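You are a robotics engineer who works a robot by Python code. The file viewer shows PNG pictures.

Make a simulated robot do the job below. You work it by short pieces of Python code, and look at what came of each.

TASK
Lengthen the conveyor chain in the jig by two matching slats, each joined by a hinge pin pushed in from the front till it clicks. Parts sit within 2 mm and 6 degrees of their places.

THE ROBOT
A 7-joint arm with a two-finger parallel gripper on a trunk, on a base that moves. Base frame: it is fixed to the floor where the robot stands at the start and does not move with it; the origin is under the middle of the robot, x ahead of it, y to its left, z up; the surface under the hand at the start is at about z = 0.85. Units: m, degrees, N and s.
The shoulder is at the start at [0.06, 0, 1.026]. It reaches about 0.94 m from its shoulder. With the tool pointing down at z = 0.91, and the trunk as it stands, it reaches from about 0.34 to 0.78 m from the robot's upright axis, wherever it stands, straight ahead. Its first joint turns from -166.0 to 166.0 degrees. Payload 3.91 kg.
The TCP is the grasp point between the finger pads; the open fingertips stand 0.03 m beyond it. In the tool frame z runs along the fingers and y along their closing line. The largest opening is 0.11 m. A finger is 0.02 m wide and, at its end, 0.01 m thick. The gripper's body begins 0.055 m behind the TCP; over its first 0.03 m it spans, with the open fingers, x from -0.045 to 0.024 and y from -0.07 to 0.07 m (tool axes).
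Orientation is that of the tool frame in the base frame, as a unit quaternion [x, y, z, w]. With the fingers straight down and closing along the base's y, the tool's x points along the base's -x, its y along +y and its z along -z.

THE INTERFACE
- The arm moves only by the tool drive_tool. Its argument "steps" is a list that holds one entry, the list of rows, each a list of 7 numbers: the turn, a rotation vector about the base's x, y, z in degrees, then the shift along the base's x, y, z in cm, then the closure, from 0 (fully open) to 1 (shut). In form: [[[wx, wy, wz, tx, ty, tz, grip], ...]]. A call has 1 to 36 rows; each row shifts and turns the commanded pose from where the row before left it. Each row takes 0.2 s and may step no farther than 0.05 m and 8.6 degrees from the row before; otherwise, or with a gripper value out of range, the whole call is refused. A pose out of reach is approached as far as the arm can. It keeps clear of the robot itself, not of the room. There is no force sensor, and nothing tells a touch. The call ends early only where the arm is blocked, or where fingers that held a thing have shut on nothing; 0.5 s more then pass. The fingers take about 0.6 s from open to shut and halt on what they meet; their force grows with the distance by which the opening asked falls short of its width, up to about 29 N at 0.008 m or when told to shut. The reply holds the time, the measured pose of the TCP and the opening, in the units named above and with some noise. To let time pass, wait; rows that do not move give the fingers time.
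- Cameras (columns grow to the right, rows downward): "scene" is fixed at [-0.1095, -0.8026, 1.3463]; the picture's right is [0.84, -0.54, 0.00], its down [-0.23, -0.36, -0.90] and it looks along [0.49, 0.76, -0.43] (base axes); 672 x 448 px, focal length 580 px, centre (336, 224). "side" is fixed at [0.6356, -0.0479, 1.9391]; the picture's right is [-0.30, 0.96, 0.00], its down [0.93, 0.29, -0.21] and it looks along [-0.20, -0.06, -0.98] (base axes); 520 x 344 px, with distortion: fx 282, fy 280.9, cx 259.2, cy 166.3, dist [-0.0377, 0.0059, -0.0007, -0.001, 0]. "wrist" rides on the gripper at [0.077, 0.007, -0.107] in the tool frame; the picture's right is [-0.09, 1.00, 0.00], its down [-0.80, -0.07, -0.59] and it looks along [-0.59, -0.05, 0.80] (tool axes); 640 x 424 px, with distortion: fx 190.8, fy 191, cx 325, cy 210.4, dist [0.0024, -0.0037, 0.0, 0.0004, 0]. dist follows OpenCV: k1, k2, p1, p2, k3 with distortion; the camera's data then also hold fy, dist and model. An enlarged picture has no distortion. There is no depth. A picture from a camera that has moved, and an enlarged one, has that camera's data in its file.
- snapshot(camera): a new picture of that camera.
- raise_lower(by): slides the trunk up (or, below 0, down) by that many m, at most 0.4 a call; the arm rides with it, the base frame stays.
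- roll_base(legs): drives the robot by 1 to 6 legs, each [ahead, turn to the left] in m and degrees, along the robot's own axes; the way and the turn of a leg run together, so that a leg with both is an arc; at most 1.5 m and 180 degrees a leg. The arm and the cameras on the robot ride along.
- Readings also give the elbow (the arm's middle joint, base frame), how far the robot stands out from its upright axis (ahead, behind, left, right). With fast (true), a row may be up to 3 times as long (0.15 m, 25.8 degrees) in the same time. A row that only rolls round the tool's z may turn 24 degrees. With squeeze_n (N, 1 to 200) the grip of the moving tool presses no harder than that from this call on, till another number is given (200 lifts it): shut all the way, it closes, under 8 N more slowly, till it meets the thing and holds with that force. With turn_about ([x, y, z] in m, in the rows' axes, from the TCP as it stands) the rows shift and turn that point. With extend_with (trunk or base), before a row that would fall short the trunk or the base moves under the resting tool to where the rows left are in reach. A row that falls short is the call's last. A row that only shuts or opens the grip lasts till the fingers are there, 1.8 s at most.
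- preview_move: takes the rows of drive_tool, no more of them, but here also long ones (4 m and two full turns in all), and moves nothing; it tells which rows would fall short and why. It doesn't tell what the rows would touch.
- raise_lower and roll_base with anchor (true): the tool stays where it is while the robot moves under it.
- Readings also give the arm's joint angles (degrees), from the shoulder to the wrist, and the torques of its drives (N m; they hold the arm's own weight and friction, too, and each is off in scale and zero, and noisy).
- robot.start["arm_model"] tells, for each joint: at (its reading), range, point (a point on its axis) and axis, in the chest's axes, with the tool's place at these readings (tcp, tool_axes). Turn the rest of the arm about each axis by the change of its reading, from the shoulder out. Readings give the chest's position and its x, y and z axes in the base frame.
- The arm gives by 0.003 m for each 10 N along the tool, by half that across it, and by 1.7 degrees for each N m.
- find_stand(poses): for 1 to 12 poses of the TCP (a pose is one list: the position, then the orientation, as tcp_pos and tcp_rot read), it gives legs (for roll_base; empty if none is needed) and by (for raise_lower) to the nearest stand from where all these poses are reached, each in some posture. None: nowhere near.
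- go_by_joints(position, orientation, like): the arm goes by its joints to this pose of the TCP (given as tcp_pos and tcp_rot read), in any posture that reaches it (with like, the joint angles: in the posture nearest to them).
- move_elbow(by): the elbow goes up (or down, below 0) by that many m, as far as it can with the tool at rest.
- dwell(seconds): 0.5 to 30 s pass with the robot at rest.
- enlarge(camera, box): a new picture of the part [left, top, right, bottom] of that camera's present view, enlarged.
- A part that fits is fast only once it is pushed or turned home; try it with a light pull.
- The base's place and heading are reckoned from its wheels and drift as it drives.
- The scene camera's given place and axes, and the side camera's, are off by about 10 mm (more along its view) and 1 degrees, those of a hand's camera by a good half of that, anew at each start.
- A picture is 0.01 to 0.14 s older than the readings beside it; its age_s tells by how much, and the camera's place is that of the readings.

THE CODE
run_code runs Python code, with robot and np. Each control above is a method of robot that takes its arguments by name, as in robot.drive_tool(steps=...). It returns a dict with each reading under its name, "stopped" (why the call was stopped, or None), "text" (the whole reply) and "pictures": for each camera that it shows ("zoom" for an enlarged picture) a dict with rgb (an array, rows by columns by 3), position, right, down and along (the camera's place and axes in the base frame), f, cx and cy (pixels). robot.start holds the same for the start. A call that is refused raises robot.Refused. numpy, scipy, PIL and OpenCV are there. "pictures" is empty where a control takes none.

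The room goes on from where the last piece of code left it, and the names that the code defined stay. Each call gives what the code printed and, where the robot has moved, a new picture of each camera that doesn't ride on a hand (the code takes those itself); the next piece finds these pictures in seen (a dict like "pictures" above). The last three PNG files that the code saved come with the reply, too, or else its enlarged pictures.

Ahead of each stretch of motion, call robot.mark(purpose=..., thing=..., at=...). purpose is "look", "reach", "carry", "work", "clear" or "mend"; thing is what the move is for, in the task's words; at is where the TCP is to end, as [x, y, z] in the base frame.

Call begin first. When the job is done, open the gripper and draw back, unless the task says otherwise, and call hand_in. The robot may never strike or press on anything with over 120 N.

Request:
begin()

```text
The code runs in /workdir/runs/start0.
time: 0.0
tcp_pos: [0.1778, -0.2852, 1.1273]
tcp_rot: [0.0, 1.0, 0.0, 0.0]
opening: 0.1101
joint angles: [3.8, -19.8, -50.1, 119.3, -15.7, 74.3, -47.7]
joint torques: [-0.58, 0.45, 2.21, -7.2, -0.03, -0.01, 0.01]
elbow: [-0.0468, -0.0251, 1.3905]
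trunk travel left (down, up): [-0.471, 0.139]
robot x, y, heading: [-0.0003, -0.0017, -0.0]
stands out: [0.25, 0.25, 0.258, 0.356]
chest position: [-0.0004, 0.001, 1.0256]
chest axes: [[1.0, 0.0, 0.0], [0.0, 1.0, 0.0], [0.0, 0.0, 1.0]]
at 0 s; pictures: scene, side
```

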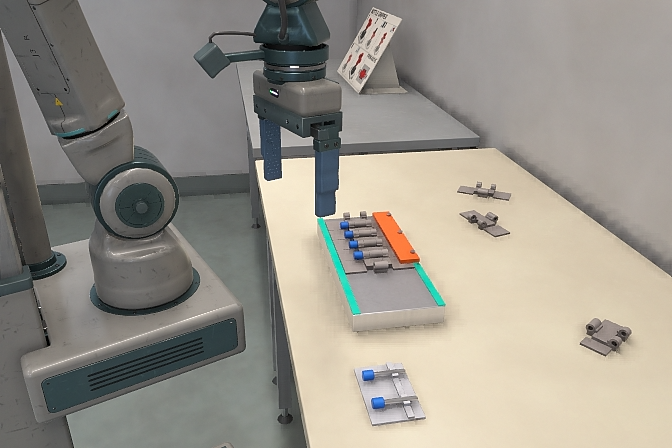

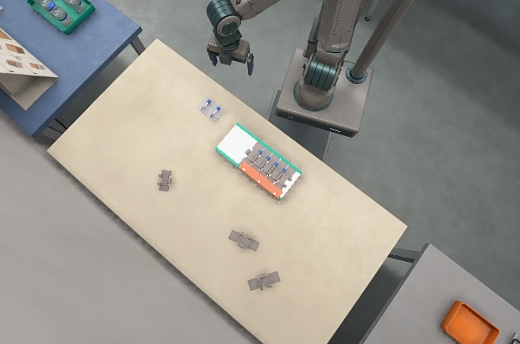

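```python
from PIL import Image
import cv2, json
print(robot.start.keys())
print(robot.start['text'])
print(robot.start['arm_model'])
def sv(p,name):
    Image.fromarray(np.asarray(p['rgb']).astype(np.uint8)).save(name)
def zoom(cam,box,name):
    r=robot.enlarge(camera=cam,box=box)
    p=r['pictures']['zoom']
    sv(p,name)
    return p
z1=zoom('scene',[300,190,460,340],'z1.png')
z2=zoom('side',[205,115,315,210],'z2.png')
z3=zoom('scene',[340,350,440,435],'z3.png')
for k,v in z1.items():
    print(k, v if k!='rgb' else v.shape)
```

```text
dict_keys(['stopped', 'text', 'time', 'tcp_pos', 'tcp_rot', 'opening', 'joint angles', 'joint torques', 'elbow', 'trunk travel left (down, up)', 'robot x, y, heading', 'stands out', 'chest position', 'chest axes', 'pictures', 'arm_model'])
time: 0.0
tcp_pos: [0.1778, -0.2852, 1.1273]
tcp_rot: [0.0, 1.0, 0.0, 0.0]
opening: 0.1101
joint angles: [3.8, -19.8, -50.1, 119.3, -15.7, 74.3, -47.7]
joint torques: [-0.58, 0.45, 2.21, -7.2, -0.03, -0.01, 0.01]
elbow: [-0.0468, -0.0251, 1.3905]
trunk travel left (down, up): [-0.471, 0.139]
robot x, y, heading: [-0.0003, -0.0017, -0.0]
stands out: [0.25, 0.25, 0.258, 0.356]
chest position: [-0.0004, 0.001, 1.0256]
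chest axes: [[1.0, 0.0, 0.0], [0.0, 1.0, 0.0], [0.0, 0.0, 1.0]]
{'at': [3.76, -19.85, -50.05, 119.28, -15.68, 74.35, -47.74], 'range': [[-164.0, 164.0], [-84.0, 118.0], [-147.0, 147.0], [2.0, 147.0], [-164.0, 164.0], [-115.0, 115.0], [-172.0, 172.0]], 'point': [[0.06, 0.0, -0.1599], [0.06, 0.0, 0.0001], [0.0214, 0.0025, 0.1073], [-0.0478, -0.022, 0.3657], [0.0238, -0.1159, 0.3706], [0.1779, -0.2855, 0.3063], [0.1779, -0.2855, 0.2363]], 'axis': [[0.0, 0.0, -1.0], [0.0655, 0.9979, 0.0], [-0.3387, 0.0222, 0.9406], [0.7616, 0.5935, 0.2602], [0.6475, -0.7126, -0.2699], [0.7401, 0.6725, -0.0001], [-0.0001, 0.0, -1.0]], 'slides': [False, False, False, False, False, False, False], 'tcp': [0.1779, -0.2855, 0.1013], 'tool_axes': [[-1.0, 0.0, 0.0001], [0.0, 1.0, 0.0], [-0.0001, 0.0, -1.0]]}
position [-0.1095 -0.8026  1.3463]
right [ 0.8416 -0.54    0.    ]
down [-0.2342 -0.3649 -0.9011]
along [ 0.4866  0.7584 -0.4336]
f 1732.1
cx 204.6
cy 101.5
age_s 0.026
rgb (448, 672, 3)
at 0 s; pictures: z1.png, z2.png, z3.png
```

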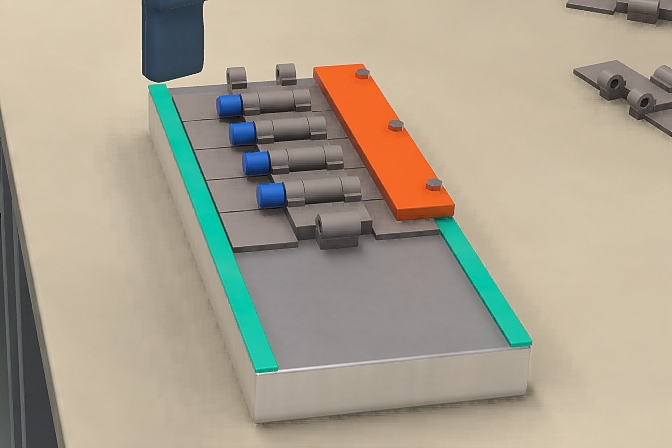

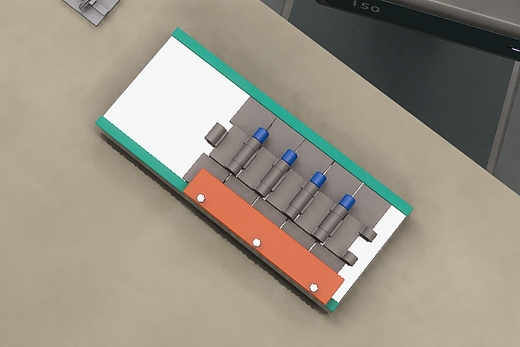

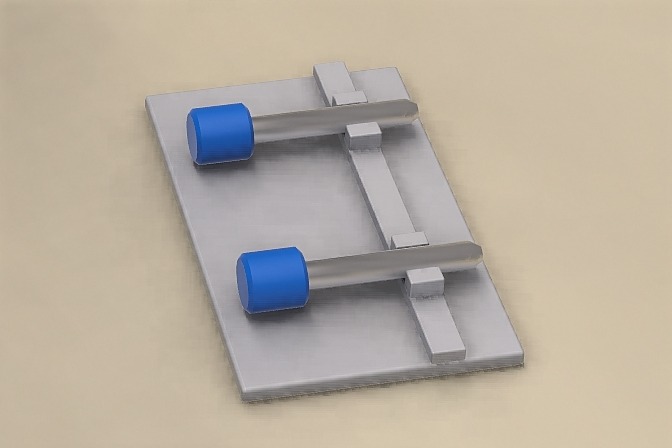

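```python
za=zoom('scene',[440,165,540,245],'z1.png')
zb=zoom('scene',[555,300,655,370],'z2.png')
zc=zoom('side',[215,220,300,300],'z3.png')
```

```text
at 0 s; pictures: z1.png, z2.png, z3.png
```

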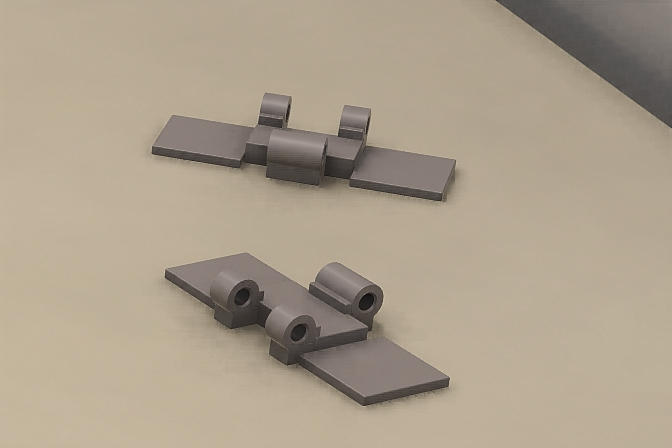

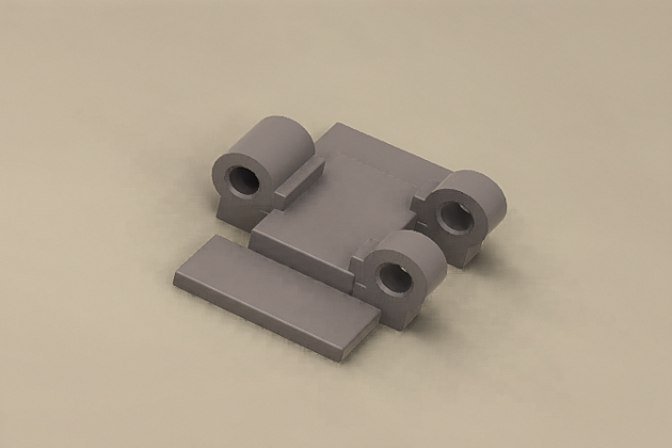

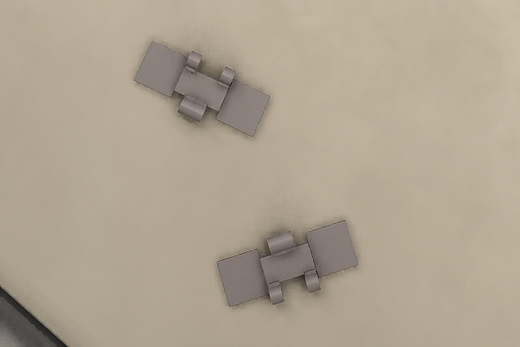

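```python
zd=zoom('side',[135,160,195,200],'z1.png')
ze=zoom('scene',[335,230,425,290],'z2.png')
w=robot.snapshot(camera='wrist')['pictures']['wrist']; sv(w,'z3.png')
for k,v in w.items():
    print(k, v if k!='rgb' else v.shape)
for c in ['scene','side']:
  for k,v in robot.start['pictures'][c].items():
    print(c,k, v if k!='rgb' else v.shape)
```

```text
position [ 0.1009 -0.2783  1.2339]
right [ 0.0879  0.9961 -0.0021]
down [ 0.8007 -0.0695  0.595 ]
along [ 0.5925 -0.054  -0.8037]
f 190.8
cx 325.0
cy 210.4
fy 191.0
dist [ 0.0024 -0.0037  0.      0.0004  0.    ]
model radial
age_s 0.024
rgb (424, 640, 3)
scene position [-0.1095 -0.8026  1.3463]
scene right [ 0.8416 -0.54    0.    ]
scene down [-0.2342 -0.3649 -0.9011]
scene along [ 0.4866  0.7584 -0.4336]
scene f 580.0
scene cx 336.0
scene cy 224.0
scene age_s 0.026
scene rgb (448, 672, 3)
side position [ 0.6356 -0.0479  1.9391]
side right [-0.2963  0.9551  0.    ]
side down [ 0.9337  0.2897 -0.2103]
side along [-0.2009 -0.0623 -0.9776]
side f 282.0
side cx 259.2
side cy 166.3
side fy 280.9
side dist [-0.0377  0.0059 -0.0007 -0.001   0.    ]
side model radial
side age_s 0.021
side rgb (344, 520, 3)
at 0 s; pictures: z1.png, z2.png, z3.png
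```

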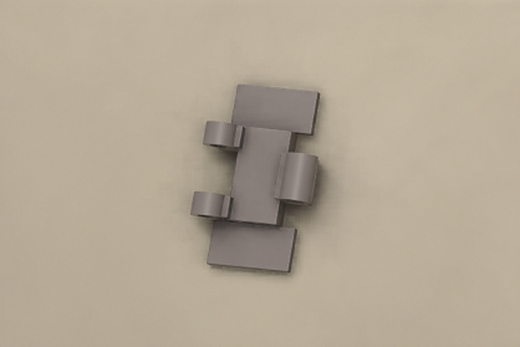

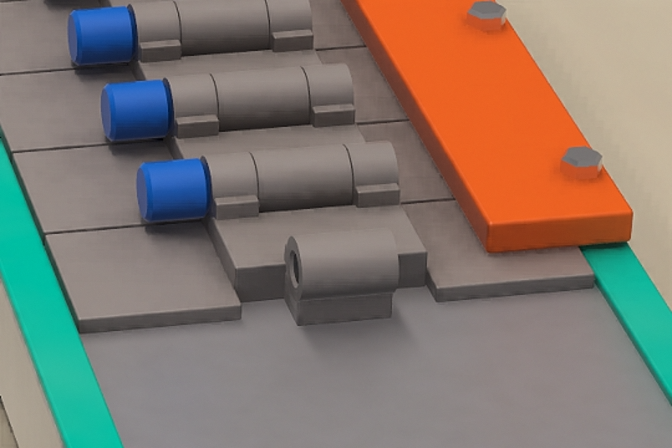

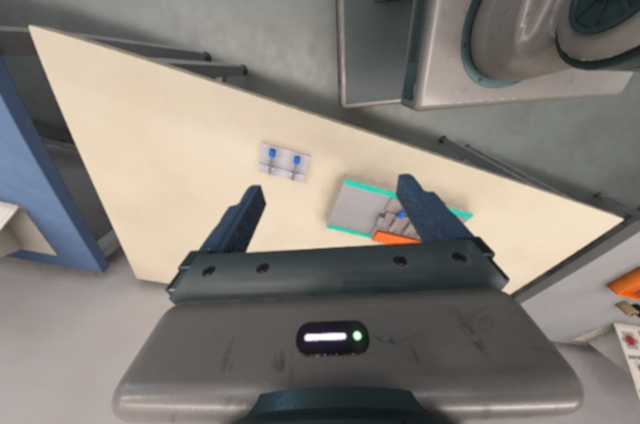

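```python
def ray(p,u,v):
    f=p['f']; fy=p.get('fy',f)
    x=(u-p['cx'])/f; y=(v-p['cy'])/fy
    if 'dist' in p and p['dist'] is not None:
        K=np.array([[f,0,p['cx']],[0,fy,p['cy']],[0,0,1]],float)
        x,y=cv2.undistortPoints(np.array([[[u,v]]],float),K,np.array(p['dist'],float))[0,0]
    d=np.array(p['right'])*x+np.array(p['down'])*y+np.array(p['along'])
    return np.array(p['position'],float), d/np.linalg.norm(d)
def hit(p,u,v,z):
    o,d=ray(p,u,v); return o+d*(z-o[2])/d[2]
def tri(*obs):
    A=np.zeros((3,3));b=np.zeros(3);R=[]
    for p,u,v in obs:
        o,d=ray(p,u,v);M=np.eye(3)-np.outer(d,d);A+=M;b+=M@o;R.append((o,d))
    X=np.linalg.solve(A,b)
    return X,[round(1000*np.linalg.norm(np.cross(X-o,d)),1) for o,d in R]
def proj(p,X):
    X=np.atleast_2d(X)-np.array(p['position'])
    x=X@np.array(p['right']);y=X@np.array(p['down']);z=X@np.array(p['along'])
    return np.c_[p['cx']+p['f']*x/z,p['cy']+p.get('fy',p['f'])*y/z]
np.set_printoptions(precision=4,suppress=True)
# jig corners top of green
print('FL',tri((z1,256,373),(z2,177,28)))
print('BL',tri((z1,532,344),(z2,96,122)))
print('FR',tri((z1,149,85),(z2,412,210)))
print('bolt',tri((z1,434,183),(z2,201,198)),tri((z1,396,124),(z2,256,243)),tri((z1,363,72),(z2,314,288)))
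print('slatA', tri((za,165,269),(zc,270,96)), tri((za,366,396),(zc,153,41)),tri((za,450,377),(zc,135,79)),tri((za,247,253),(zc,254,136)))
print('slatB', tri((za,152,146),(zc,346,219)), tri((za,173,115),(zc,358,265)),tri((za,456,159),(zc,229,306)),tri((za,442,194),(zc,218,261)))
for uv in [(238,84),(319,93),(291,271),(207,264)]: print(hit(zd,*uv,0.853))
wz=zoom('wrist',[245,125,325,195],'z1.png')
wz2=zoom('wrist',[315,165,435,250],'z2.png')
```

```text
FL (array([ 0.2739, -0.2509,  0.8829]), [np.float64(0.8), np.float64(0.8)])
BL (array([ 0.4004, -0.3006,  0.8813]), [np.float64(1.1), np.float64(1.1)])
FR (array([0.3941, 0.0478, 0.8827]), [np.float64(0.4), np.float64(0.4)])
bolt (array([ 0.4489, -0.1664,  0.8938]), [np.float64(0.5), np.float64(0.5)]) (array([ 0.4771, -0.0975,  0.8935]), [np.float64(0.6), np.float64(0.6)]) (array([ 0.5049, -0.0276,  0.8933]), [np.float64(0.5), np.float64(0.5)])
slatA (array([ 0.6899, -0.0277,  0.8497]), [np.float64(0.6), np.float64(0.6)]) (array([ 0.6753, -0.1406,  0.8495]), [np.float64(1.0), np.float64(1.0)]) (array([ 0.7111, -0.1454,  0.8492]), [np.float64(1.0), np.float64(1.0)]) (array([ 0.7268, -0.0315,  0.8486]), [np.float64(0.1), np.float64(0.1)])
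slatB (array([0.7691, 0.0644, 0.8488]), [np.float64(0.4), np.float64(0.4)]) (array([0.8015, 0.0853, 0.848 ]), [np.float64(0.2), np.float64(0.2)]) (array([ 0.8649, -0.0096,  0.8476]), [np.float64(1.1), np.float64(1.1)]) (array([ 0.8339, -0.0299,  0.847 ]), [np.float64(0.5), np.float64(0.5)])
[ 0.5389 -0.4778  0.853 ]
[ 0.5318 -0.4408  0.853 ]
[ 0.6122 -0.4235  0.853 ]
[ 0.6204 -0.4609  0.853 ]
at 0 s; pictures: z1.png, z2.png
```

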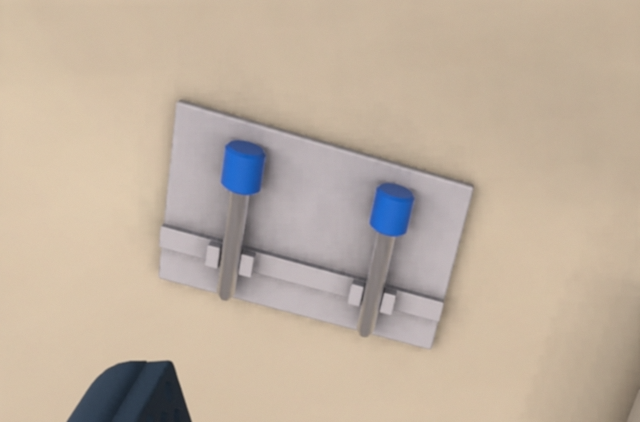

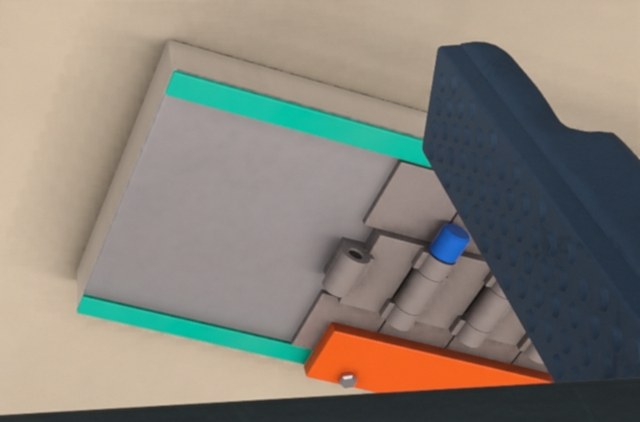

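```python
from scipy.spatial.transform import Rotation as Rot
def Rdown(xdir):
    a=np.radians(xdir); x=np.array([np.cos(a),np.sin(a),0]); z=np.array([0,0,-1.]); return Rot.from_matrix(np.c_[x,np.cross(z,x),z])
def pose(p,xdir): return [float(v) for v in p]+[float(v) for v in Rdown(xdir).as_quat()]
PA=pose([0.69,-0.086,0.885],172.5);PB=pose([0.825,0.033,0.885],214.5);PB2=pose([0.825,0.033,0.885],34.5)
PJ=pose([0.385,-0.17,0.92],68);PJ2=pose([0.37,-0.205,0.92],248);PP=pose([0.32,-0.14,0.92],158);PP2=pose([0.305,-0.175,0.92],158);PH=pose([0.21,-0.37,0.885],160)
for n,ps in dict(A=[PA],B=[PB],B2=[PB2],J=[PJ,PJ2],P=[PP,PP2,PH],all=[PA,PB,PJ,PJ2,PP,PP2,PH]).items():
    r=robot.find_stand(poses=ps); print(n,r['text'])
sA=zoom('scene',[448,198,523,248],'z1.png')
sB=zoom('scene',[447,165,522,215],'z2.png')
sJ=zoom('side',[213,120,293,173],'z3.png')
```

```text
A legs: [[0.075, 0.0]]
by: -0.1
B legs: [[0.225, 0.0]]
by: -0.1
B2 legs: [[0.225, 0.0]]
by: -0.1
J legs: []
by: 0.0
P legs: []
by: 0.0
all legs: [[0.0, 18.4], [0.2372, 0.0], [0.0, -18.4]]
by: -0.1
at 0 s; pictures: scene, side, z1.png, z2.png, z3.png
```

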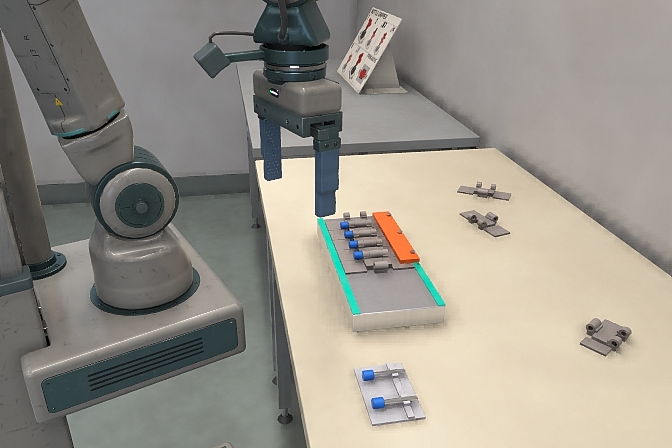

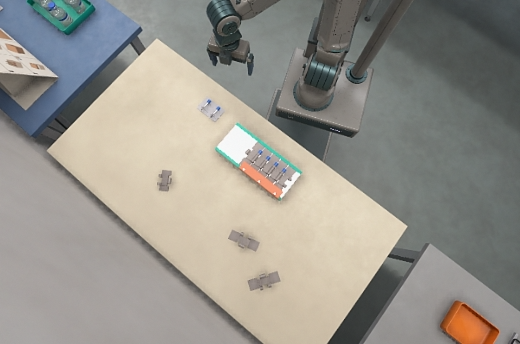

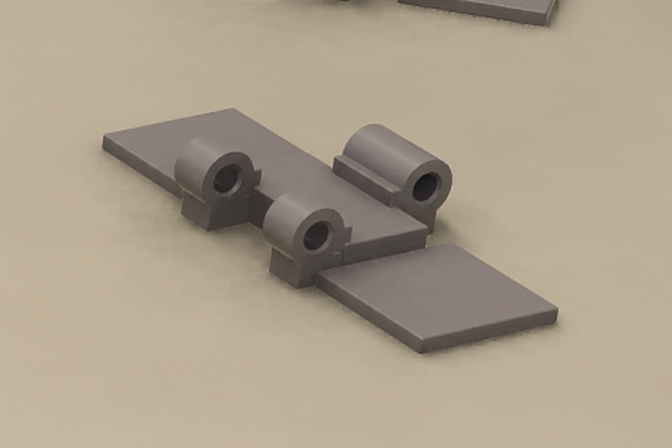

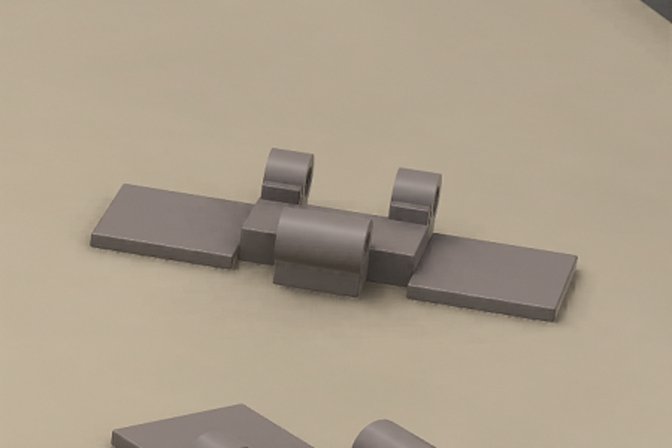

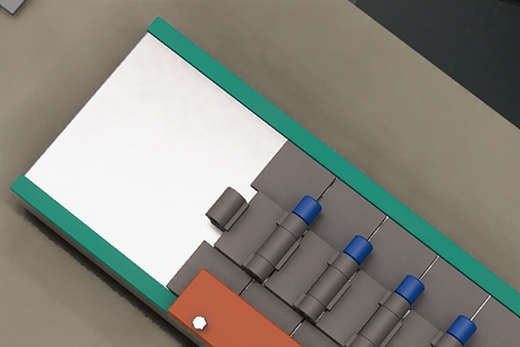

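```python
S=robot.start['pictures']['scene'];T=robot.start['pictures']['side']
for uv in [(157,39),(407,227),(47,151)]: print('table',hit(T,*uv,0.847))
print('table corner',tri((S,255,160),(T,407,227)))
print('plat',tri((S,243,306),(T,276,110)))
for uv in [(276,110),(358,131),(297,49)]: print('plat',hit(T,*uv,0.87))
def rowsto(p0,R0,p1,R1,g):
    w=(R1*R0.inv()).as_rotvec(degrees=True); d=(np.array(p1)-np.array(p0))*100
    return [float(v) for v in w]+[float(v) for v in d]+[g]
p0=np.array(robot.start['tcp_pos']);R0=Rot.from_quat(robot.start['tcp_rot'])
for n,P in dict(A=PA,B=PB,B2=PB2,J=PJ,J2=PJ2,P=PP,P2=PP2,H=PH).items():
    up=np.array(P[:3])+[0,0,0.1]; R1=Rot.from_quat(P[3:])
    r=robot.preview_move(steps=[[rowsto(p0,R0,up,R1,0.4),rowsto(up,R1,P[:3],R1,0.4)]]); print(n,r['text'])
zz=zoom('side',[230,20,410,190],'z1.png')
zz2=zoom('scene',[0,200,372,448],'z2.png')
```

```text
table [-0.0088 -0.7227  0.847 ]
table [0.4716 0.4949 0.847 ]
table [ 0.607  -0.9636  0.847 ]
table corner (array([0.4736, 0.4912, 0.8524]), [np.float64(1.4), np.float64(1.4)])
plat (array([ 0.1665, -0.1199,  0.8623]), [np.float64(1.9), np.float64(1.9)])
plat [ 0.1716 -0.1204  0.87  ]
plat [0.1598 0.2194 0.87  ]
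plat [-0.1259 -0.114   0.87  ]
A every row is in reach
B would fall short: row 1, 2 (row 1: the arm is stretched; short by 0.062 m and 3.0 degrees; no clear posture reaches the last pose from here; it does with the base 0.1 m ahead and 0.0 to the left; it does with the tool turned by [17.0, -25.0, 0.0] degrees about the base axes; with extend_with the robot looks for a place from which the rows are in reach)
B2 would fall short: row 1, 2 (row 1: the arm is stretched; short by 0.059 m and 12.0 degrees; no clear posture reaches the last pose from here; it does with the base 0.1 m ahead and 0.0 to the left; it does with the tool turned by [17.0, -25.0, 0.0] degrees about the base axes; with extend_with the robot looks for a place from which the rows are in reach)
J every row is in reach
J2 every row is in reach
P every row is in reach
P2 every row is in reach
H every row is in reach
at 0 s; pictures: scene, side, z1.png, z2.png
```

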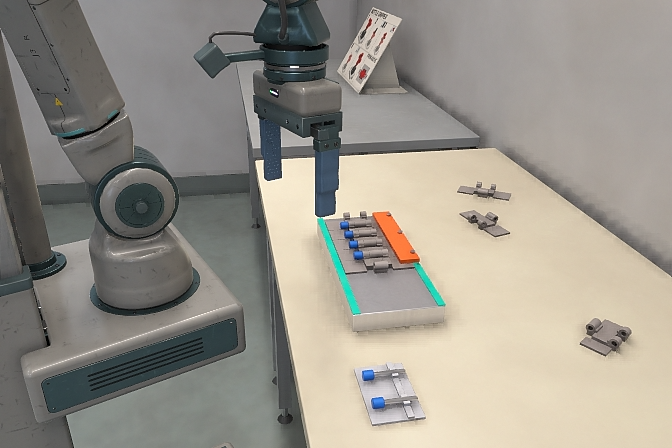

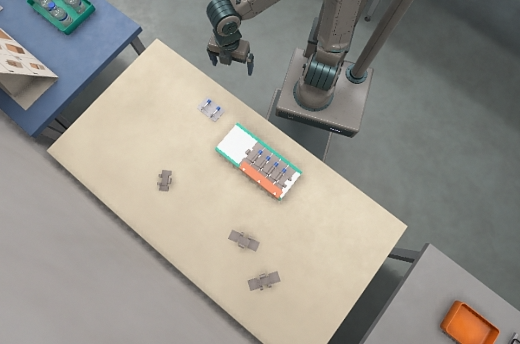

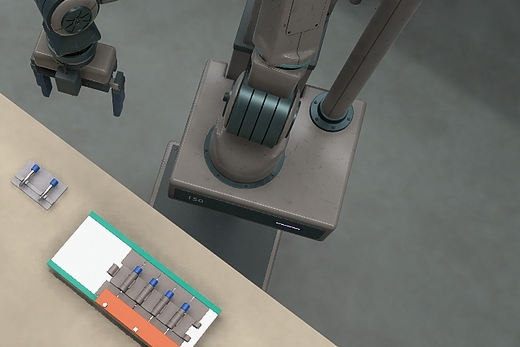

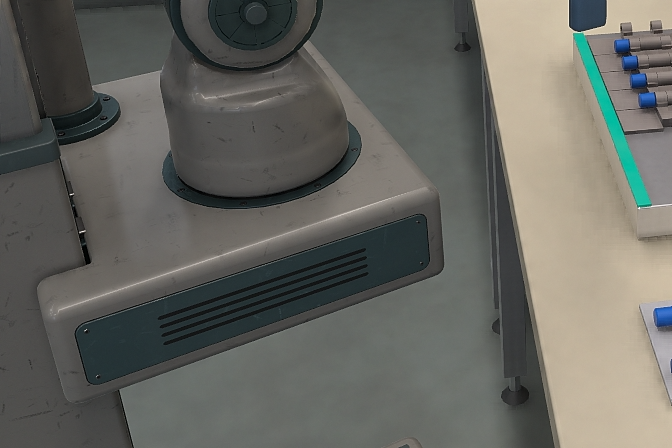

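```python
# platform bottom
o,d=ray(zz2,443,272); t=(-0.12-o[1])/d[1]; print('plat bottom',o+d*t)
o,d=ray(zz2,440,192); t=(-0.12-o[1])/d[1]; print('plat top',o+d*t)
def test_stand(bx,by,h,dz=0):
    Rb=Rot.from_euler('z',-h,degrees=True)
    def tf(P): return Rb.apply(np.array(P[:3])-[bx,by,dz]), Rb*Rot.from_quat(P[3:])
    rows=[];p,R=p0,R0
    names=[]
    for n,P in [('A',PA),('J',PJ),('H',PH),('P',PP),('B2',PB2),('J',PJ),('H',pose([0.19,-0.41,0.885],160)),('P2',PP2)]:
        q,R1=tf(P); up=q+[0,0,0.07]
        for tgt in (up,q,up):
            rows.append(rowsto(p,R,tgt,R1,0.5));p,R=tgt,R1
    print((bx,by,h,dz),robot.preview_move(steps=[rows[:12]])['text'])
    rows2=[];p,R=p0,R0
    for n,P in [('P',PP),('B2',PB2),('J',PJ),('H',pose([0.19,-0.41,0.885],160)),('P2',PP2)]:
        q,R1=tf(P); up=q+[0,0,0.07]
        for tgt in (up,q,up):
            rows2.append(rowsto(p,R,tgt,R1,0.5));p,R=tgt,R1
    print('   ',robot.preview_move(steps=[rows2])['text'])
test_stand(0.122,0.146,50)
test_stand(0.119,0.119,30,0.09)
test_stand(0.12,0.12,45,0.09)
test_stand(0.09,0.2,10)
```

```text
plat bottom [ 0.1621 -0.12    0.7827]
plat top [ 0.1654 -0.12    0.8629]
(0.122, 0.146, 50, 0) every row is in reach
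    every row is in reach
(0.119, 0.119, 30, 0.09) every row is in reach
    every row is in reach
(0.12, 0.12, 45, 0.09) every row is in reach
    every row is in reach
(0.09, 0.2, 10, 0) every row is in reach
    every row is in reach
at 0 s; pictures: scene, side
```

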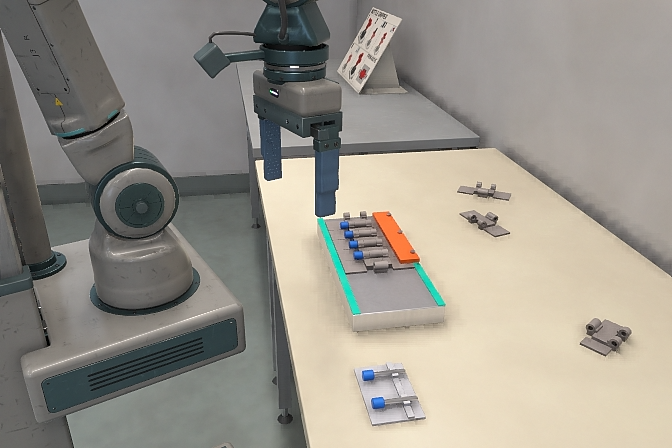

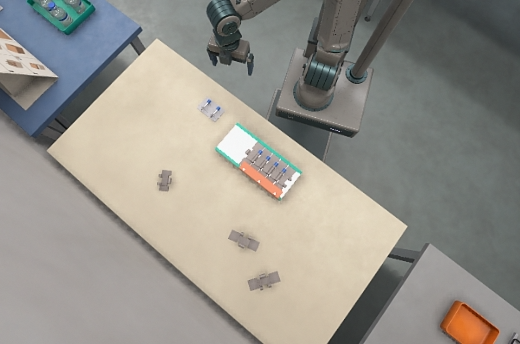

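```python
g1=zoom('scene',[220,110,390,223],'z1.png')
g2=zoom('wrist',[205,165,311,235],'z2.png')
g3=zoom('wrist',[370,160,476,230],'z3.png')
from scipy.optimize import least_squares
# slat dims fit: local a (pin axis), b (toward twin), z
def slatT(x,y,z,tw):
    t=np.radians(tw); b=np.array([np.cos(t),np.sin(t),0]); a=np.cross(b,[0,0,1.]); return lambda P:np.array([x,y,z])+np.atleast_2d(P)@np.array([a,b,[0,0,1.]])/1000
def res(v):
    A=slatT(*v[:4]);B=slatT(*v[4:8]);W,L,t,c,bl,h,za,s,s2,kb=v[8:]
    # A: twin dir 172 -> a = +y (far). near end is -a
    o=[(sA,A,(W,L,t),(103,135)),(sA,A,(W,-L,t),(234,108)),(sA,A,(-W,L,t),(421,339)),(sA,A,(-W,-L,t),(558,308)),(sA,A,(-W,L,0),(421,353)),(sA,A,(-W,-L,0),(557,321)),(sA,A,(W,L,0),(103,148)),
       (sA,A,(-c,-L,t),(455,244)),(sA,A,(-c,-bl,h),(426,230)),(sA,A,(-c,kb,za),(318,236)),(sA,A,(s2,kb,za),(227,178)),(sA,A,(-s,-kb,za),(427,187)),
       (sB,B,(-W,-L,t),(91,234)),(sB,B,(-W,L,t),(124,184)),(sB,B,(W,L,t),(577,255)),(sB,B,(W,-L,t),(555,309)),(sB,B,(W,-L,0),(554,321)),(sB,B,(-W,-L,0),(91,246)),
       (sB,B,(-c,-L,t),(232,256)),(sB,B,(c,-L,t),(408,286)),(sB,B,(-c,-bl,h),(241,229)),(sB,B,(c,-bl,h),(415,256)),(sB,B,(-c,-bl,0),(241,259)),
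       (zc,A,(W,L,t),(270,96)),(zc,A,(-W,L,t),(153,41)),(zc,A,(-W,-L,t),(135,79)),(zc,A,(W,-L,t),(254,136)),
       (zc,B,(-W,-L,t),(346,219)),(zc,B,(-W,L,t),(358,265)),(zc,B,(W,L,t),(229,306)),(zc,B,(W,-L,t),(218,261))]
    return np.concatenate([proj(p,F(P))[0]-uv+ (v[0]*0) for p,F,P,uv in o])
def res2(v):
    r=res(v[:18]).reshape(-1,2); r[-8:]+=v[18:20]; return np.r_[r.ravel(),v[18:20]*0.01]
r=least_squares(res2,[0.7,-0.086,0.845,172,0.817,0.028,0.845,34,57,18,4,22,14,9,14,10,11,19,0,0],x_scale=[.001]*3+[1]+[.001]*3+[1]*13)
print(r.x); print(np.round(r.fun,1))
```

```text
[  0.711   -0.0765   0.8393 171.9682   0.828    0.0373   0.8388  33.3167
  57.5566  18.5199   3.2435  21.6849  10.4955   7.8559  12.1386  10.6408
  11.4696  19.1631  -7.7997 -14.3743]
[ 1.   1.1  0.5  0.8  0.6  0.5  1.1 -0.7 -1.2 -0.   0.2 -0.3 -0.3  0.8
 -2.7 -2.  -0.3 -0.2  1.1  0.6 -0.2  0.4  0.5 -0.9  0.1  1.   0.6  1.1
  2.1 -0.2  0.4 -1.  -0.3 -0.9 -1.1  0.9  0.5  1.3 -0.6 -1.2  0.2  0.1
  0.6  0.1 -3.  -1.1  0.9  0.7  1.  -1.5  0.4 -0.6 -1.1  0.3 -0.6  2.3
  0.   0.2 -0.  -0.9 -0.7 -0.4 -0.1 -0.1]
at 0 s; pictures: z1.png, z2.png, z3.png
```

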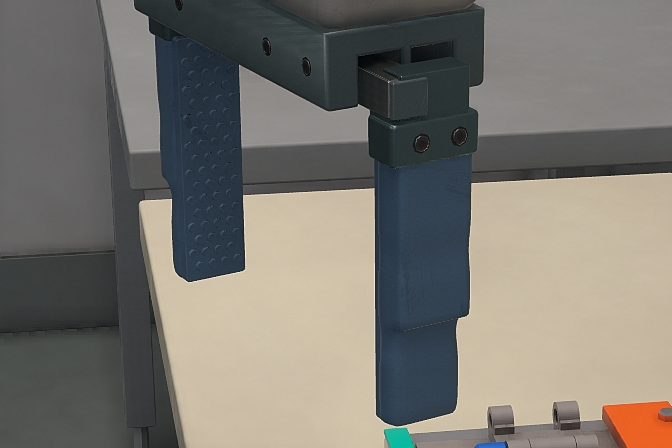

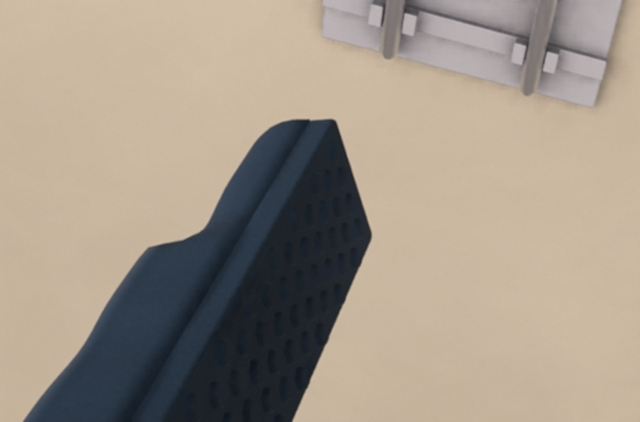

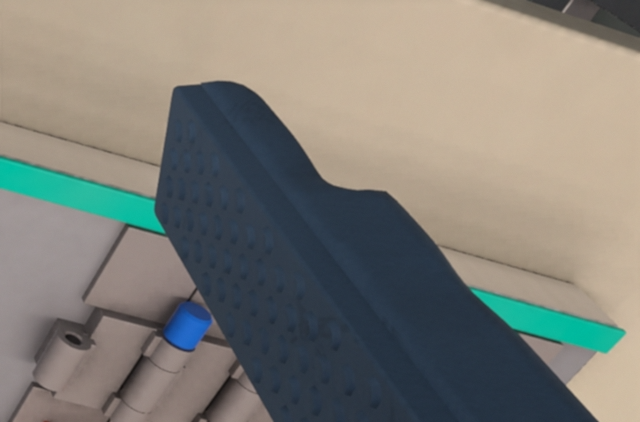

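```python
rs=[robot.snapshot(camera='wrist') for i in range(8)]
print(rs[0].keys()); print(rs[0]['text'])
for r in rs: 
    w=r['pictures']['wrist']; print(r.get('tcp_pos'),r.get('tcp_rot'),w['position'],w['along'])
def toolpt(p,R,v): return np.array(p)+R.apply(v)
for g,pts in ((g2,[(0.01,-0.055,0.03),(-0.01,-0.055,0.03)]),(g3,[(0.01,0.055,0.03),(-0.01,0.055,0.03)])):
    print(g['f'],g['position'],proj(g,toolpt(p0,R0,pts)))
for sy in (-1,1):
    print(proj(g1,toolpt(p0,R0,[(0.01,sy*0.055,0.03),(-0.01,sy*0.055,0.03)])))
```

```text
dict_keys(['stopped', 'text', 'taken', 'pictures'])
taken
None None [ 0.1009 -0.2783  1.2339] [ 0.5925 -0.054  -0.8037]
None None [ 0.1009 -0.2783  1.2339] [ 0.5925 -0.054  -0.8037]
None None [ 0.1009 -0.2783  1.2339] [ 0.5925 -0.054  -0.8037]
None None [ 0.1009 -0.2783  1.2339] [ 0.5925 -0.054  -0.8037]
None None [ 0.1009 -0.2783  1.2339] [ 0.5925 -0.054  -0.8037]
None None [ 0.1009 -0.2783  1.2339] [ 0.5925 -0.054  -0.8037]
None None [ 0.1009 -0.2783  1.2339] [ 0.5925 -0.054  -0.8037]
None None [ 0.1009 -0.2783  1.2339] [ 0.5925 -0.054  -0.8037]
1151.8 [ 0.1009 -0.2783  1.2339] [[306.2172  97.2116]
 [348.6352 221.9642]]
1152.9 [ 0.1009 -0.2783  1.2339] [[153.1418  60.1666]
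 [134.2026 194.7297]]
[[395.4688 415.3841]
 [460.4443 398.165 ]]
[[202.0944 283.8903]
 [261.9171 270.6265]]
at 0 s; pictures: none, as the robot has not moved
```

```python
OBS0=dict(p=p0.copy(),R=R0)
robot.mark(purpose='reach',thing='first matching slat',at=[0.455,0.10,1.127])
r=robot.roll_base(legs=[[0,50],[0.19,0]])
print(r['text']); last=r
w1=robot.snapshot(camera='wrist')['pictures']['wrist']; sv(w1,'z1.png')
```

```text
time: 4.0
tcp_pos: [0.4546, 0.0893, 1.1264]
tcp_rot: [-0.418, 0.909, 0.0, 0.0]
opening: 0.1101
joint angles: [3.8, -19.9, -50.0, 119.3, -15.7, 74.3, -47.8]
joint torques: [-0.47, 0.6, 2.2, -7.11, 0.0, -0.02, 0.01]
elbow: [0.1069, 0.0898, 1.3878]
trunk travel left (down, up): [-0.471, 0.139]
robot x, y, heading: [0.1244, 0.1413, 49.4]
stands out: [0.258, 0.258, 0.258, 0.356]
chest position: [0.1195, 0.1407, 1.0258]
chest axes: [[0.6503, 0.7597, -0.0002], [-0.7597, 0.6503, 0.0], [0.0001, 0.0001, 1.0]]
at 4 s; pictures: scene, side, z1.png
```

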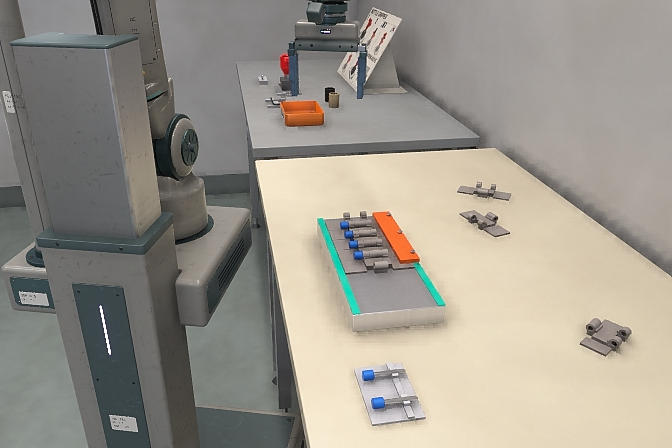

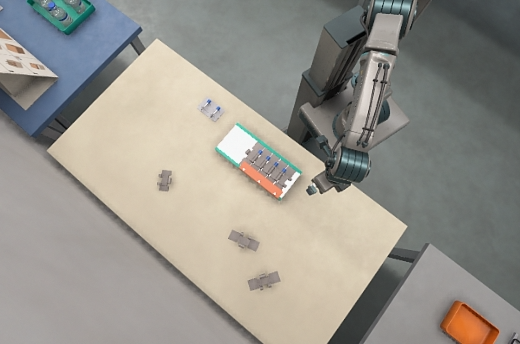

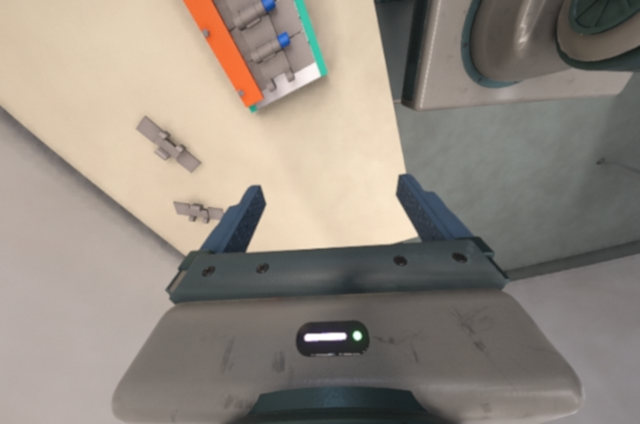

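```python
def cur(): return np.array(last['tcp_pos']),Rot.from_quat(last['tcp_rot'])
def camR(p): return np.c_[p['right'],p['down'],p['along']]
# nominal wrist mount in tool frame
Cn_R=R0.inv().as_matrix()@camR(w); Cn_t=R0.inv().apply(np.array(w['position'])-p0)
print(Cn_R,Cn_t)
def toolpose(pic):
    R=Rot.from_matrix(camR(pic)@Cn_R.T); return np.array(pic['position'])-R.apply(Cn_t),R
pp,RR=toolpose(w1); print(pp,RR.as_quat())
SZ=dict(wrist=(640,424),scene=(672,448),side=(520,344))
def zat(cam,X,k,name,base=None):
    if base is None: base=robot.snapshot(camera=cam)['pictures'][cam]
    u,v=proj(base,X)[0]; W,H=SZ[cam]; w_,h_=W/k,H/k
    l=min(max(u-w_/2,0),W-w_); t=min(max(v-h_/2,0),H-h_)
    return zoom(cam,[int(round(l)),int(round(t)),int(round(l+w_)),int(round(t+h_))],name)
w1A=zat('wrist',[0.70,-0.086,0.85],5.5,'z1.png')
w1B=zat('wrist',[0.817,0.028,0.85],6,'z2.png')
w1J=zoom('wrist',[175,0,355,119],'z3.png')
```

```text
[[-0.0879 -0.8007 -0.5925]
 [ 0.9961 -0.0695 -0.054 ]
 [ 0.0021 -0.595   0.8037]] [ 0.0769  0.0069 -0.1066]
[0.4536 0.0892 1.1257] [-0.4178  0.9085  0.0006 -0.    ]
at 4 s; pictures: z1.png, z2.png, z3.png
```

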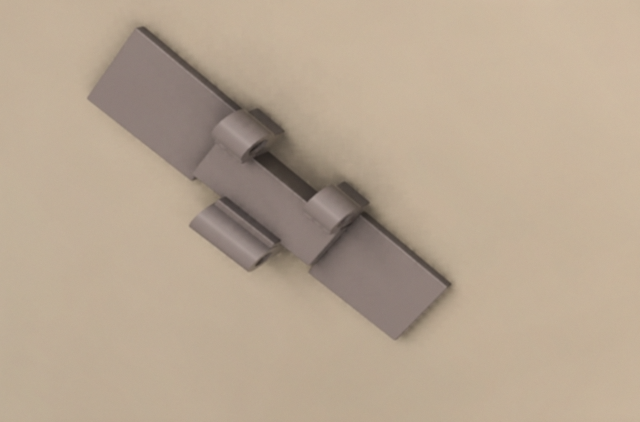

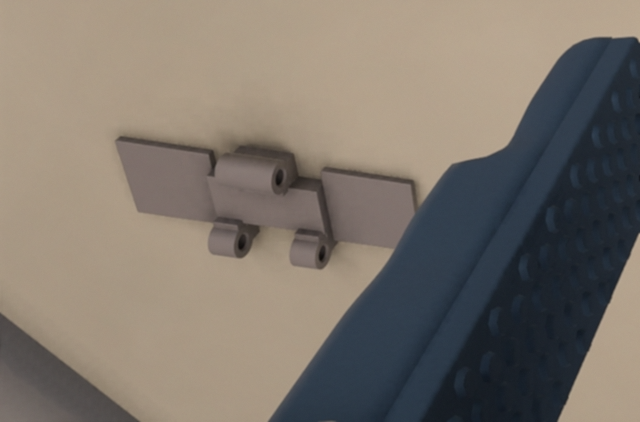

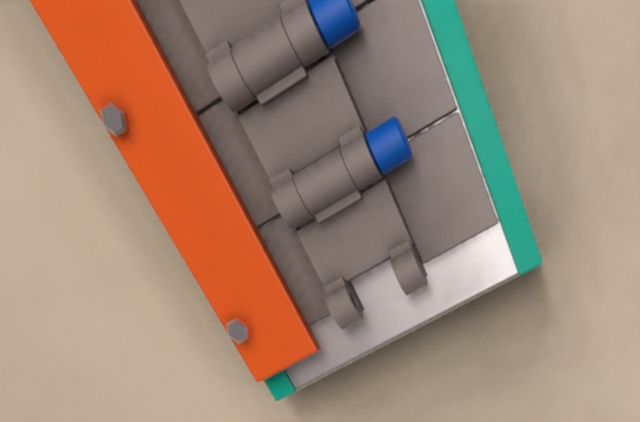

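```python
PAR={}  # name -> [value, prior mean, prior sigma]
def addp(n,v,s): PAR[n]=[float(v),float(v),float(s)]
for c,st,sr in (('wr',4,0.6),('sc',12,1.0),('sd',12,1.0)):
    for a in 'xyz': addp(c+'t'+a,0,st); addp(c+'r'+a,0,sr)
addp('drx',0,6);addp('dry',0,6);addp('drh',0,1)
for n,v,s in (('W',57.15,0.5),('L',18.5,1),('t',3.2,.5),('c',21.5,1),('bl',10.5,1),('h',7.8,1),('za',12,1),('s',10.5,1),('s2',11.4,1),('kb',19.05,.3),('zt',848,10)): addp(n,v,s)
for o,(x,y,h) in dict(A=(700,-86,172),B=(817,28,33.3),J=(398,-148,68.1)).items():
    addp(o+'x',x,100);addp(o+'y',y,100);addp(o+'h',h,20)
addp('Jz',880,20)
addp('fw',10,0.5);addp('fz',30,0.5);addp('fo',0,0.5)
def V(): return {k:v[0] for k,v in PAR.items()}
def frame(o,v):
    if o+'rx' in v: # free 6dof
        pass
    t=np.radians(v[o+'h']); b=np.array([np.cos(t),np.sin(t),0]); a=np.cross(b,[0,0,1.])
    return np.array([v[o+'x'],v[o+'y'],v.get(o+'z',v['zt'])])/1000,np.array([a,b,[0,0,1.]]).T
def kind(pic): return {640:'wr',672:'sc',520:'sd'}[pic['rgb'].shape[1]]
def truecam(pic,v):
    k=kind(pic); R=camR(pic); p=np.array(pic['position'],float)
    p=p+R@np.array([v[k+'t'+a] for a in 'xyz'])/1000
    R=R@Rot.from_rotvec([v[k+'r'+a] for a in 'xyz'],degrees=True).as_matrix()
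    q=dict(pic); q.update(position=p,right=R[:,0],down=R[:,1],along=R[:,2]); return q
def world(pic,o,expr,v):
    P=np.array(eval(expr,{'np':np},v),float)/1000
    if o=='T':
        p,R=pic.get('tool') or toolpose(pic); return p+R.apply(P)
    p,R=frame(o,v); X=p+R@P
    if pic.get('old'): X=Rot.from_euler('z',v['drh'],degrees=True).apply(X)+np.array([v['drx'],v['dry'],0])/1000
    return X
OB=[]
def ob(pic,o,expr,uv,s=1.2): OB.append((pic,o,compile(expr,'e','eval'),np.array(uv,float),s,expr))
def solve(show=True):
    names=list(PAR); m=np.array([PAR[n][1] for n in names]); sg=np.array([PAR[n][2] for n in names])
    def f(x):
        v=dict(zip(names,x)); cams={}; out=[]
        for pic,o,e,uv,s,_ in OB:
            if id(pic) not in cams: cams[id(pic)]=truecam(pic,v)
            out.append((proj(cams[id(pic)],world(pic,o,e,v))[0]-uv)/s)
        return np.r_[np.concatenate(out),(x-m)/sg]
    r=least_squares(f,[PAR[n][0] for n in names],loss='soft_l1',f_scale=2)
    sd=np.sqrt(np.diag(np.linalg.inv(r.jac.T@r.jac)))
    for n,x in zip(names,r.x): PAR[n][0]=x
    if show:
        print('  '.join(f'{n}={x:.2f}({s:.2f})' for n,x,s in zip(names,r.x,sd)))
        rr=r.fun[:2*len(OB)].reshape(-1,2); print('rms',np.sqrt((rr**2).mean()))
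        for i,(o,e) in enumerate(zip(OB,rr)):
            if np.abs(e).max()>2.2: print('  big',i,kind(o[0]),o[1],o[5],o[3],e*o[4])
for g in (g2,g3): g['tool']=toolpose(g)
ob(g2,'T','(fw,-55-fo,fz)',(335,119));ob(g2,'T','(-fw,-55-fo,fz)',(372,237));ob(g3,'T','(fw,55+fo,fz)',(174,86));ob(g3,'T','(-fw,55+fo,fz)',(155,212))
for pic,o,e,uv in [(sA,'A','(W,L,t)',(103,135)),(sA,'A','(W,-L,t)',(234,108)),(sA,'A','(-W,L,t)',(421,339)),(sA,'A','(-W,-L,t)',(558,308)),(sA,'A','(-W,L,0)',(421,353)),(sA,'A','(-W,-L,0)',(557,321)),(sA,'A','(W,L,0)',(103,148)),
   (sA,'A','(-c,-bl,h)',(426,230)),(sA,'A','(-c,kb,za)',(318,236)),(sA,'A','(s2,kb,za)',(227,178)),(sA,'A','(-s,-kb,za)',(427,187)),
   (sB,'B','(-W,-L,t)',(91,234)),(sB,'B','(-W,L,t)',(124,184)),(sB,'B','(W,L,t)',(577,255)),(sB,'B','(W,-L,t)',(555,309)),(sB,'B','(W,-L,0)',(554,321)),(sB,'B','(-W,-L,0)',(91,246)),
   (sB,'B','(-c,-L,t)',(232,256)),(sB,'B','(c,-L,t)',(408,286)),(sB,'B','(-c,-bl,h)',(241,229)),(sB,'B','(c,-bl,h)',(415,256)),(sB,'B','(-c,-bl,0)',(241,259)),
   (zc,'A','(W,L,t)',(270,96)),(zc,'A','(-W,L,t)',(153,41)),(zc,'A','(-W,-L,t)',(135,79)),(zc,'A','(W,-L,t)',(254,136)),
   (zc,'B','(-W,-L,t)',(346,219)),(zc,'B','(-W,L,t)',(358,265)),(zc,'B','(W,L,t)',(229,306)),(zc,'B','(W,-L,t)',(218,261)),
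   (w1A,'A','(-W,-L,t)',(88,98)),(w1A,'A','(-W,L,t)',(137,28)),(w1A,'A','(W,L,t)',(447,286)),(w1A,'A','(W,-L,t)',(396,339)),(w1A,'A','(c,-L,t)',(309,271)),
   (w1B,'B','(W,-L,t)',(116,141)),(w1B,'B','(W,L,t)',(138,211)),(w1B,'B','(-W,-L,t)',(411,183)),(w1B,'B','(-s,-kb,za)',(280,178)),(w1B,'B','(-c,kb,za)',(323,254)),(w1B,'B','(s2,kb,za)',(243,243))]:
    ob(pic,o,e,uv)
# jig: frame J = last chain slat; a points to the back
for n,v,s in (('ro',68,3),('ri',58,2),('rz',2,2),('b0',-141,15),('b1',180,15),('bx',54,5),('bo0',2,10),('bo1',76,10),('bo2',152,10),('bz',13,5)): addp(n,v,s)
for g in (wz,wz2): g['old']=True
for pic,e,uv in [(z1,'(-ro,b0,rz)',(256,371)),(z1,'(ro,b0,rz)',(532,342)),(z1,'(-ro,b1,rz)',(149,85)),(z2,'(-ro,b0,rz)',(177,28)),(z2,'(ro,b0,rz)',(96,122)),(z2,'(-ro,b1,rz)',(412,210)),
   (z1,'(bx,bo0,bz)',(434,183)),(z1,'(bx,bo1,bz)',(396,124)),(z1,'(bx,bo2,bz)',(363,72)),(z2,'(bx,bo0,bz)',(201,198)),(z2,'(bx,bo1,bz)',(256,243)),(z2,'(bx,bo2,bz)',(314,288)),
   (ze,'(-W,-L,t)',(79,320)),(ze,'(-c,-L,t)',(241,305)),(ze,'(c,-L,t)',(438,289)),(ze,'(W,-L,t)',(594,275)),(ze,'(-s,-kb,za)',(294,266)),(ze,'(bx,bo0,bz)',(582,157)),
   (sJ,'(-ro,b0,rz)',(159,16)),(sJ,'(ro,b0,rz)',(11,187)),(sJ,'(-W,-L,t)',(287,141)),(sJ,'(-c,-L,t)',(250,184)),(sJ,'(W,-L,t)',(165,286)),(sJ,'(bx,bo0,bz)',(200,323)),
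   (wz2,'(-ro,b0,rz)',(175,71)),(wz2,'(ro,b0,rz)',(77,312)),(wz2,'(-W,-L,t)',(401,163)),(wz2,'(-c,-L,t)',(364,223)),(wz2,'(-s,-kb,za)',(355,254)),(wz2,'(bx,bo0,bz)',(347,382)),
   (w1J,'(-ro,b1,rz)',(541,265)),(w1J,'(ro,b1,rz)',(276,401)),(w1J,'(bx,bo1,bz)',(113,120)),(w1J,'(bx,bo2,bz)',(236,331)),(w1J,'(-ri,b1,rz)',(519,275)),(w1J,'(-W,8*kb+L,t)',(499,222))]:
    ob(pic,'J',e,uv,1.5)
solve()
```

```text
wrtx=-4.38(0.58)  wrrx=0.48(0.17)  wrty=-1.18(0.57)  wrry=0.39(0.19)  wrtz=-1.13(1.36)  wrrz=-0.11(0.08)  sctx=-2.39(3.24)  scrx=-0.03(0.07)  scty=4.95(2.64)  scry=0.64(0.18)  sctz=-10.64(5.79)  scrz=-0.25(0.10)  sdtx=-5.65(9.08)  sdrx=-0.06(0.38)  sdty=-0.42(7.06)  sdry=-0.32(0.48)  sdtz=12.97(4.96)  sdrz=0.92(0.18)  drx=1.47(2.16)  dry=1.51(2.85)  drh=0.66(0.27)  W=56.68(0.33)  L=18.29(0.15)  t=3.23(0.15)  c=21.38(0.17)  bl=10.57(0.29)  h=7.82(0.22)  za=12.12(0.22)  s=10.44(0.24)  s2=11.01(0.32)  kb=19.08(0.13)  zt=847.38(2.67)  Ax=702.48(2.00)  Ay=-102.58(1.36)  Ah=171.81(0.21)  Bx=818.54(2.79)  By=8.46(1.29)  Bh=33.44(0.23)  Jx=388.88(0.84)  Jy=-166.05(1.46)  Jh=67.51(0.18)  Jz=877.97(2.59)  fw=9.56(0.12)  fz=29.98(0.50)  fo=0.03(0.46)  ro=68.29(0.48)  ri=57.95(0.76)  rz=1.80(0.55)  b0=-128.46(0.91)  b1=191.07(1.24)  bx=63.06(0.48)  bo0=13.48(0.67)  bo1=87.79(0.89)  bo2=161.29(1.17)  bz=14.29(0.53)
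rms 0.509013113237279
  big 25 sc B (-c,-bl,0) [241. 259.] [-3.0837 -1.1652]
at 4 s; pictures: none, as the robot has not moved
```

```python
from scipy.spatial.transform import Slerp
CMD=dict(p=cur()[0],R=cur()[1],g=0.0)
CMD['p']=(CMD['p']+toolpose(w1)[0])/2
def gof(opening): return float(np.clip(1-opening/0.11,0,1))
LOG=[]
def plan(pts,R1=None,g=None,v=0.035,w=7.5,blend=0.04,rs=(0,1),gs=(0,1),nmin=1):
    P=[CMD['p']]+[np.array(q,float) for q in pts]
    path=[P[0]]
    for i in range(1,len(P)-1):
        a,b,c=P[i-1],P[i],P[i+1]
        ra=min(blend,np.linalg.norm(a-b)*0.5);rc=min(blend,np.linalg.norm(c-b)*0.5)
        s=b+(a-b)/np.linalg.norm(a-b)*ra;e=b+(c-b)/np.linalg.norm(c-b)*rc
        for t in np.linspace(0,1,12): path.append((1-t)**2*s+2*t*(1-t)*b+t*t*e)
    path.append(P[-1]);path=np.array(path)
    cum=np.r_[0,np.cumsum(np.linalg.norm(np.diff(path,axis=0),axis=1))];Ltot=cum[-1]
    R1=R1 if R1 is not None else CMD['R']; g=CMD['g'] if g is None else g
    wv=(R1*CMD['R'].inv()).as_rotvec(degrees=True)
    for n in range(nmin,100):
        k=np.arange(n); sp=np.minimum(1,np.minimum(k+1,n-k)/3.); s=np.r_[0,np.cumsum(sp)]/sp.sum()
        fr=np.clip((s-rs[0])/(rs[1]-rs[0]),0,1)
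        if np.diff(s).max()*Ltot<=v+1e-9 and np.diff(fr).max()*np.linalg.norm(wv)<=w: break
    X=np.array([np.interp(s*Ltot,cum,path[:,i]) for i in range(3)]).T
    fg=np.clip((s-gs[0])/(gs[1]-gs[0]),0,1)
    rows=[[float(x) for x in np.r_[wv*(fr[i+1]-fr[i]),(X[i+1]-X[i])*100,CMD['g']+(g-CMD['g'])*fg[i+1]]] for i in range(n)]
    return rows,P[-1],R1,g
def drive(rows,**kw):
    global last
    r=robot.drive_tool(steps=[rows],**kw); last=r
    for q in rows:
        CMD['p']=CMD['p']+np.array(q[3:6])/100; CMD['R']=Rot.from_rotvec(q[:3],degrees=True)*CMD['R']; CMD['g']=q[6]
    global W_
    W_=robot.snapshot(camera='wrist')['pictures']['wrist']; tp,tR=toolpose(W_)
    LOG.append((CMD['p'].copy(),CMD['R'],r['tcp_pos'],r['tcp_rot'],tp,tR,r['joint angles'],r['joint torques'],r['opening']))
    print('stopped',r['stopped'],'t',r['time'],'open',r['opening'],'cmd',CMD['p'],'read-cmd',np.round((np.array(r['tcp_pos'])-CMD['p'])*1000,1),'cam-cmd',np.round((tp-CMD['p'])*1000,1),'rot',np.round((tR*CMD['R'].inv()).as_rotvec(degrees=True),2))
    print('  q',r['joint angles'],'tau',r['joint torques'],'elbow',r['elbow'],'chest',r['chest position'])
    return r
def go(pts,R1=None,g=None,kw={},**k):
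    rows,_,_,_=plan(pts,R1,g,**k); return drive(rows,**kw)
def loc(o,a,b,z):
    p,R=frame(o,V()); return p+R@np.array([a,b,z])/1000
tgt=loc('A',0,12,5+30+40)
rows,_,_,_=plan([tgt+[0,0,0.05],tgt],Rdown(V()['Ah']),gof(0.062),v=0.045,rs=(0,0.9))
print(len(rows),robot.preview_move(steps=[rows])['text'])
robot.mark(purpose='reach',thing='first matching slat',at=[float(x) for x in loc('A',0,12,35)])
r=drive(rows); print(r['text'])
sv(W_,'z1.png')
w2A=zat('wrist',loc('A',0,0,5),3,'z2.png')
w2F=zoom('wrist',[265,150,395,236],'z3.png')
```

```text
11 every row is in reach
stopped None t 6.8 open 0.0609 cmd [ 0.6906 -0.1009  0.9224] read-cmd [-0.4  1.5  0.2] cam-cmd [-0.3  1.2  0.6] rot [-0.14  0.   -0.2 ]
  q [48.1, 53.5, -52.3, 79.4, 43.1, 67.9, -47.3] tau [-0.88, -23.33, -6.74, -5.14, -0.05, -0.07, -0.02] elbow [0.4799, 0.1649, 1.2304] chest [0.1196, 0.1406, 1.0253]
time: 6.8
tcp_pos: [0.6902, -0.0994, 0.9226]
tcp_rot: [0.072, 0.997, -0.003, 0.0]
opening: 0.0609
joint angles: [48.1, 53.5, -52.3, 79.4, 43.1, 67.9, -47.3]
joint torques: [-0.88, -23.33, -6.74, -5.14, -0.05, -0.07, -0.02]
elbow: [0.4799, 0.1649, 1.2304]
joints allow a turn about the tool's z of: [230.0, -180.0]
trunk travel left (down, up): [-0.471, 0.139]
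robot x, y, heading: [0.1245, 0.1413, 49.4]
stands out: [0.33, 0.258, 0.258, 0.638]
chest position: [0.1196, 0.1406, 1.0253]
chest axes: [[0.6503, 0.7597, -0.0001], [-0.7597, 0.6503, 0.0001], [0.0001, 0.0, 1.0]]
at 7 s; pictures: scene, side, z1.png, z2.png, z3.png
```

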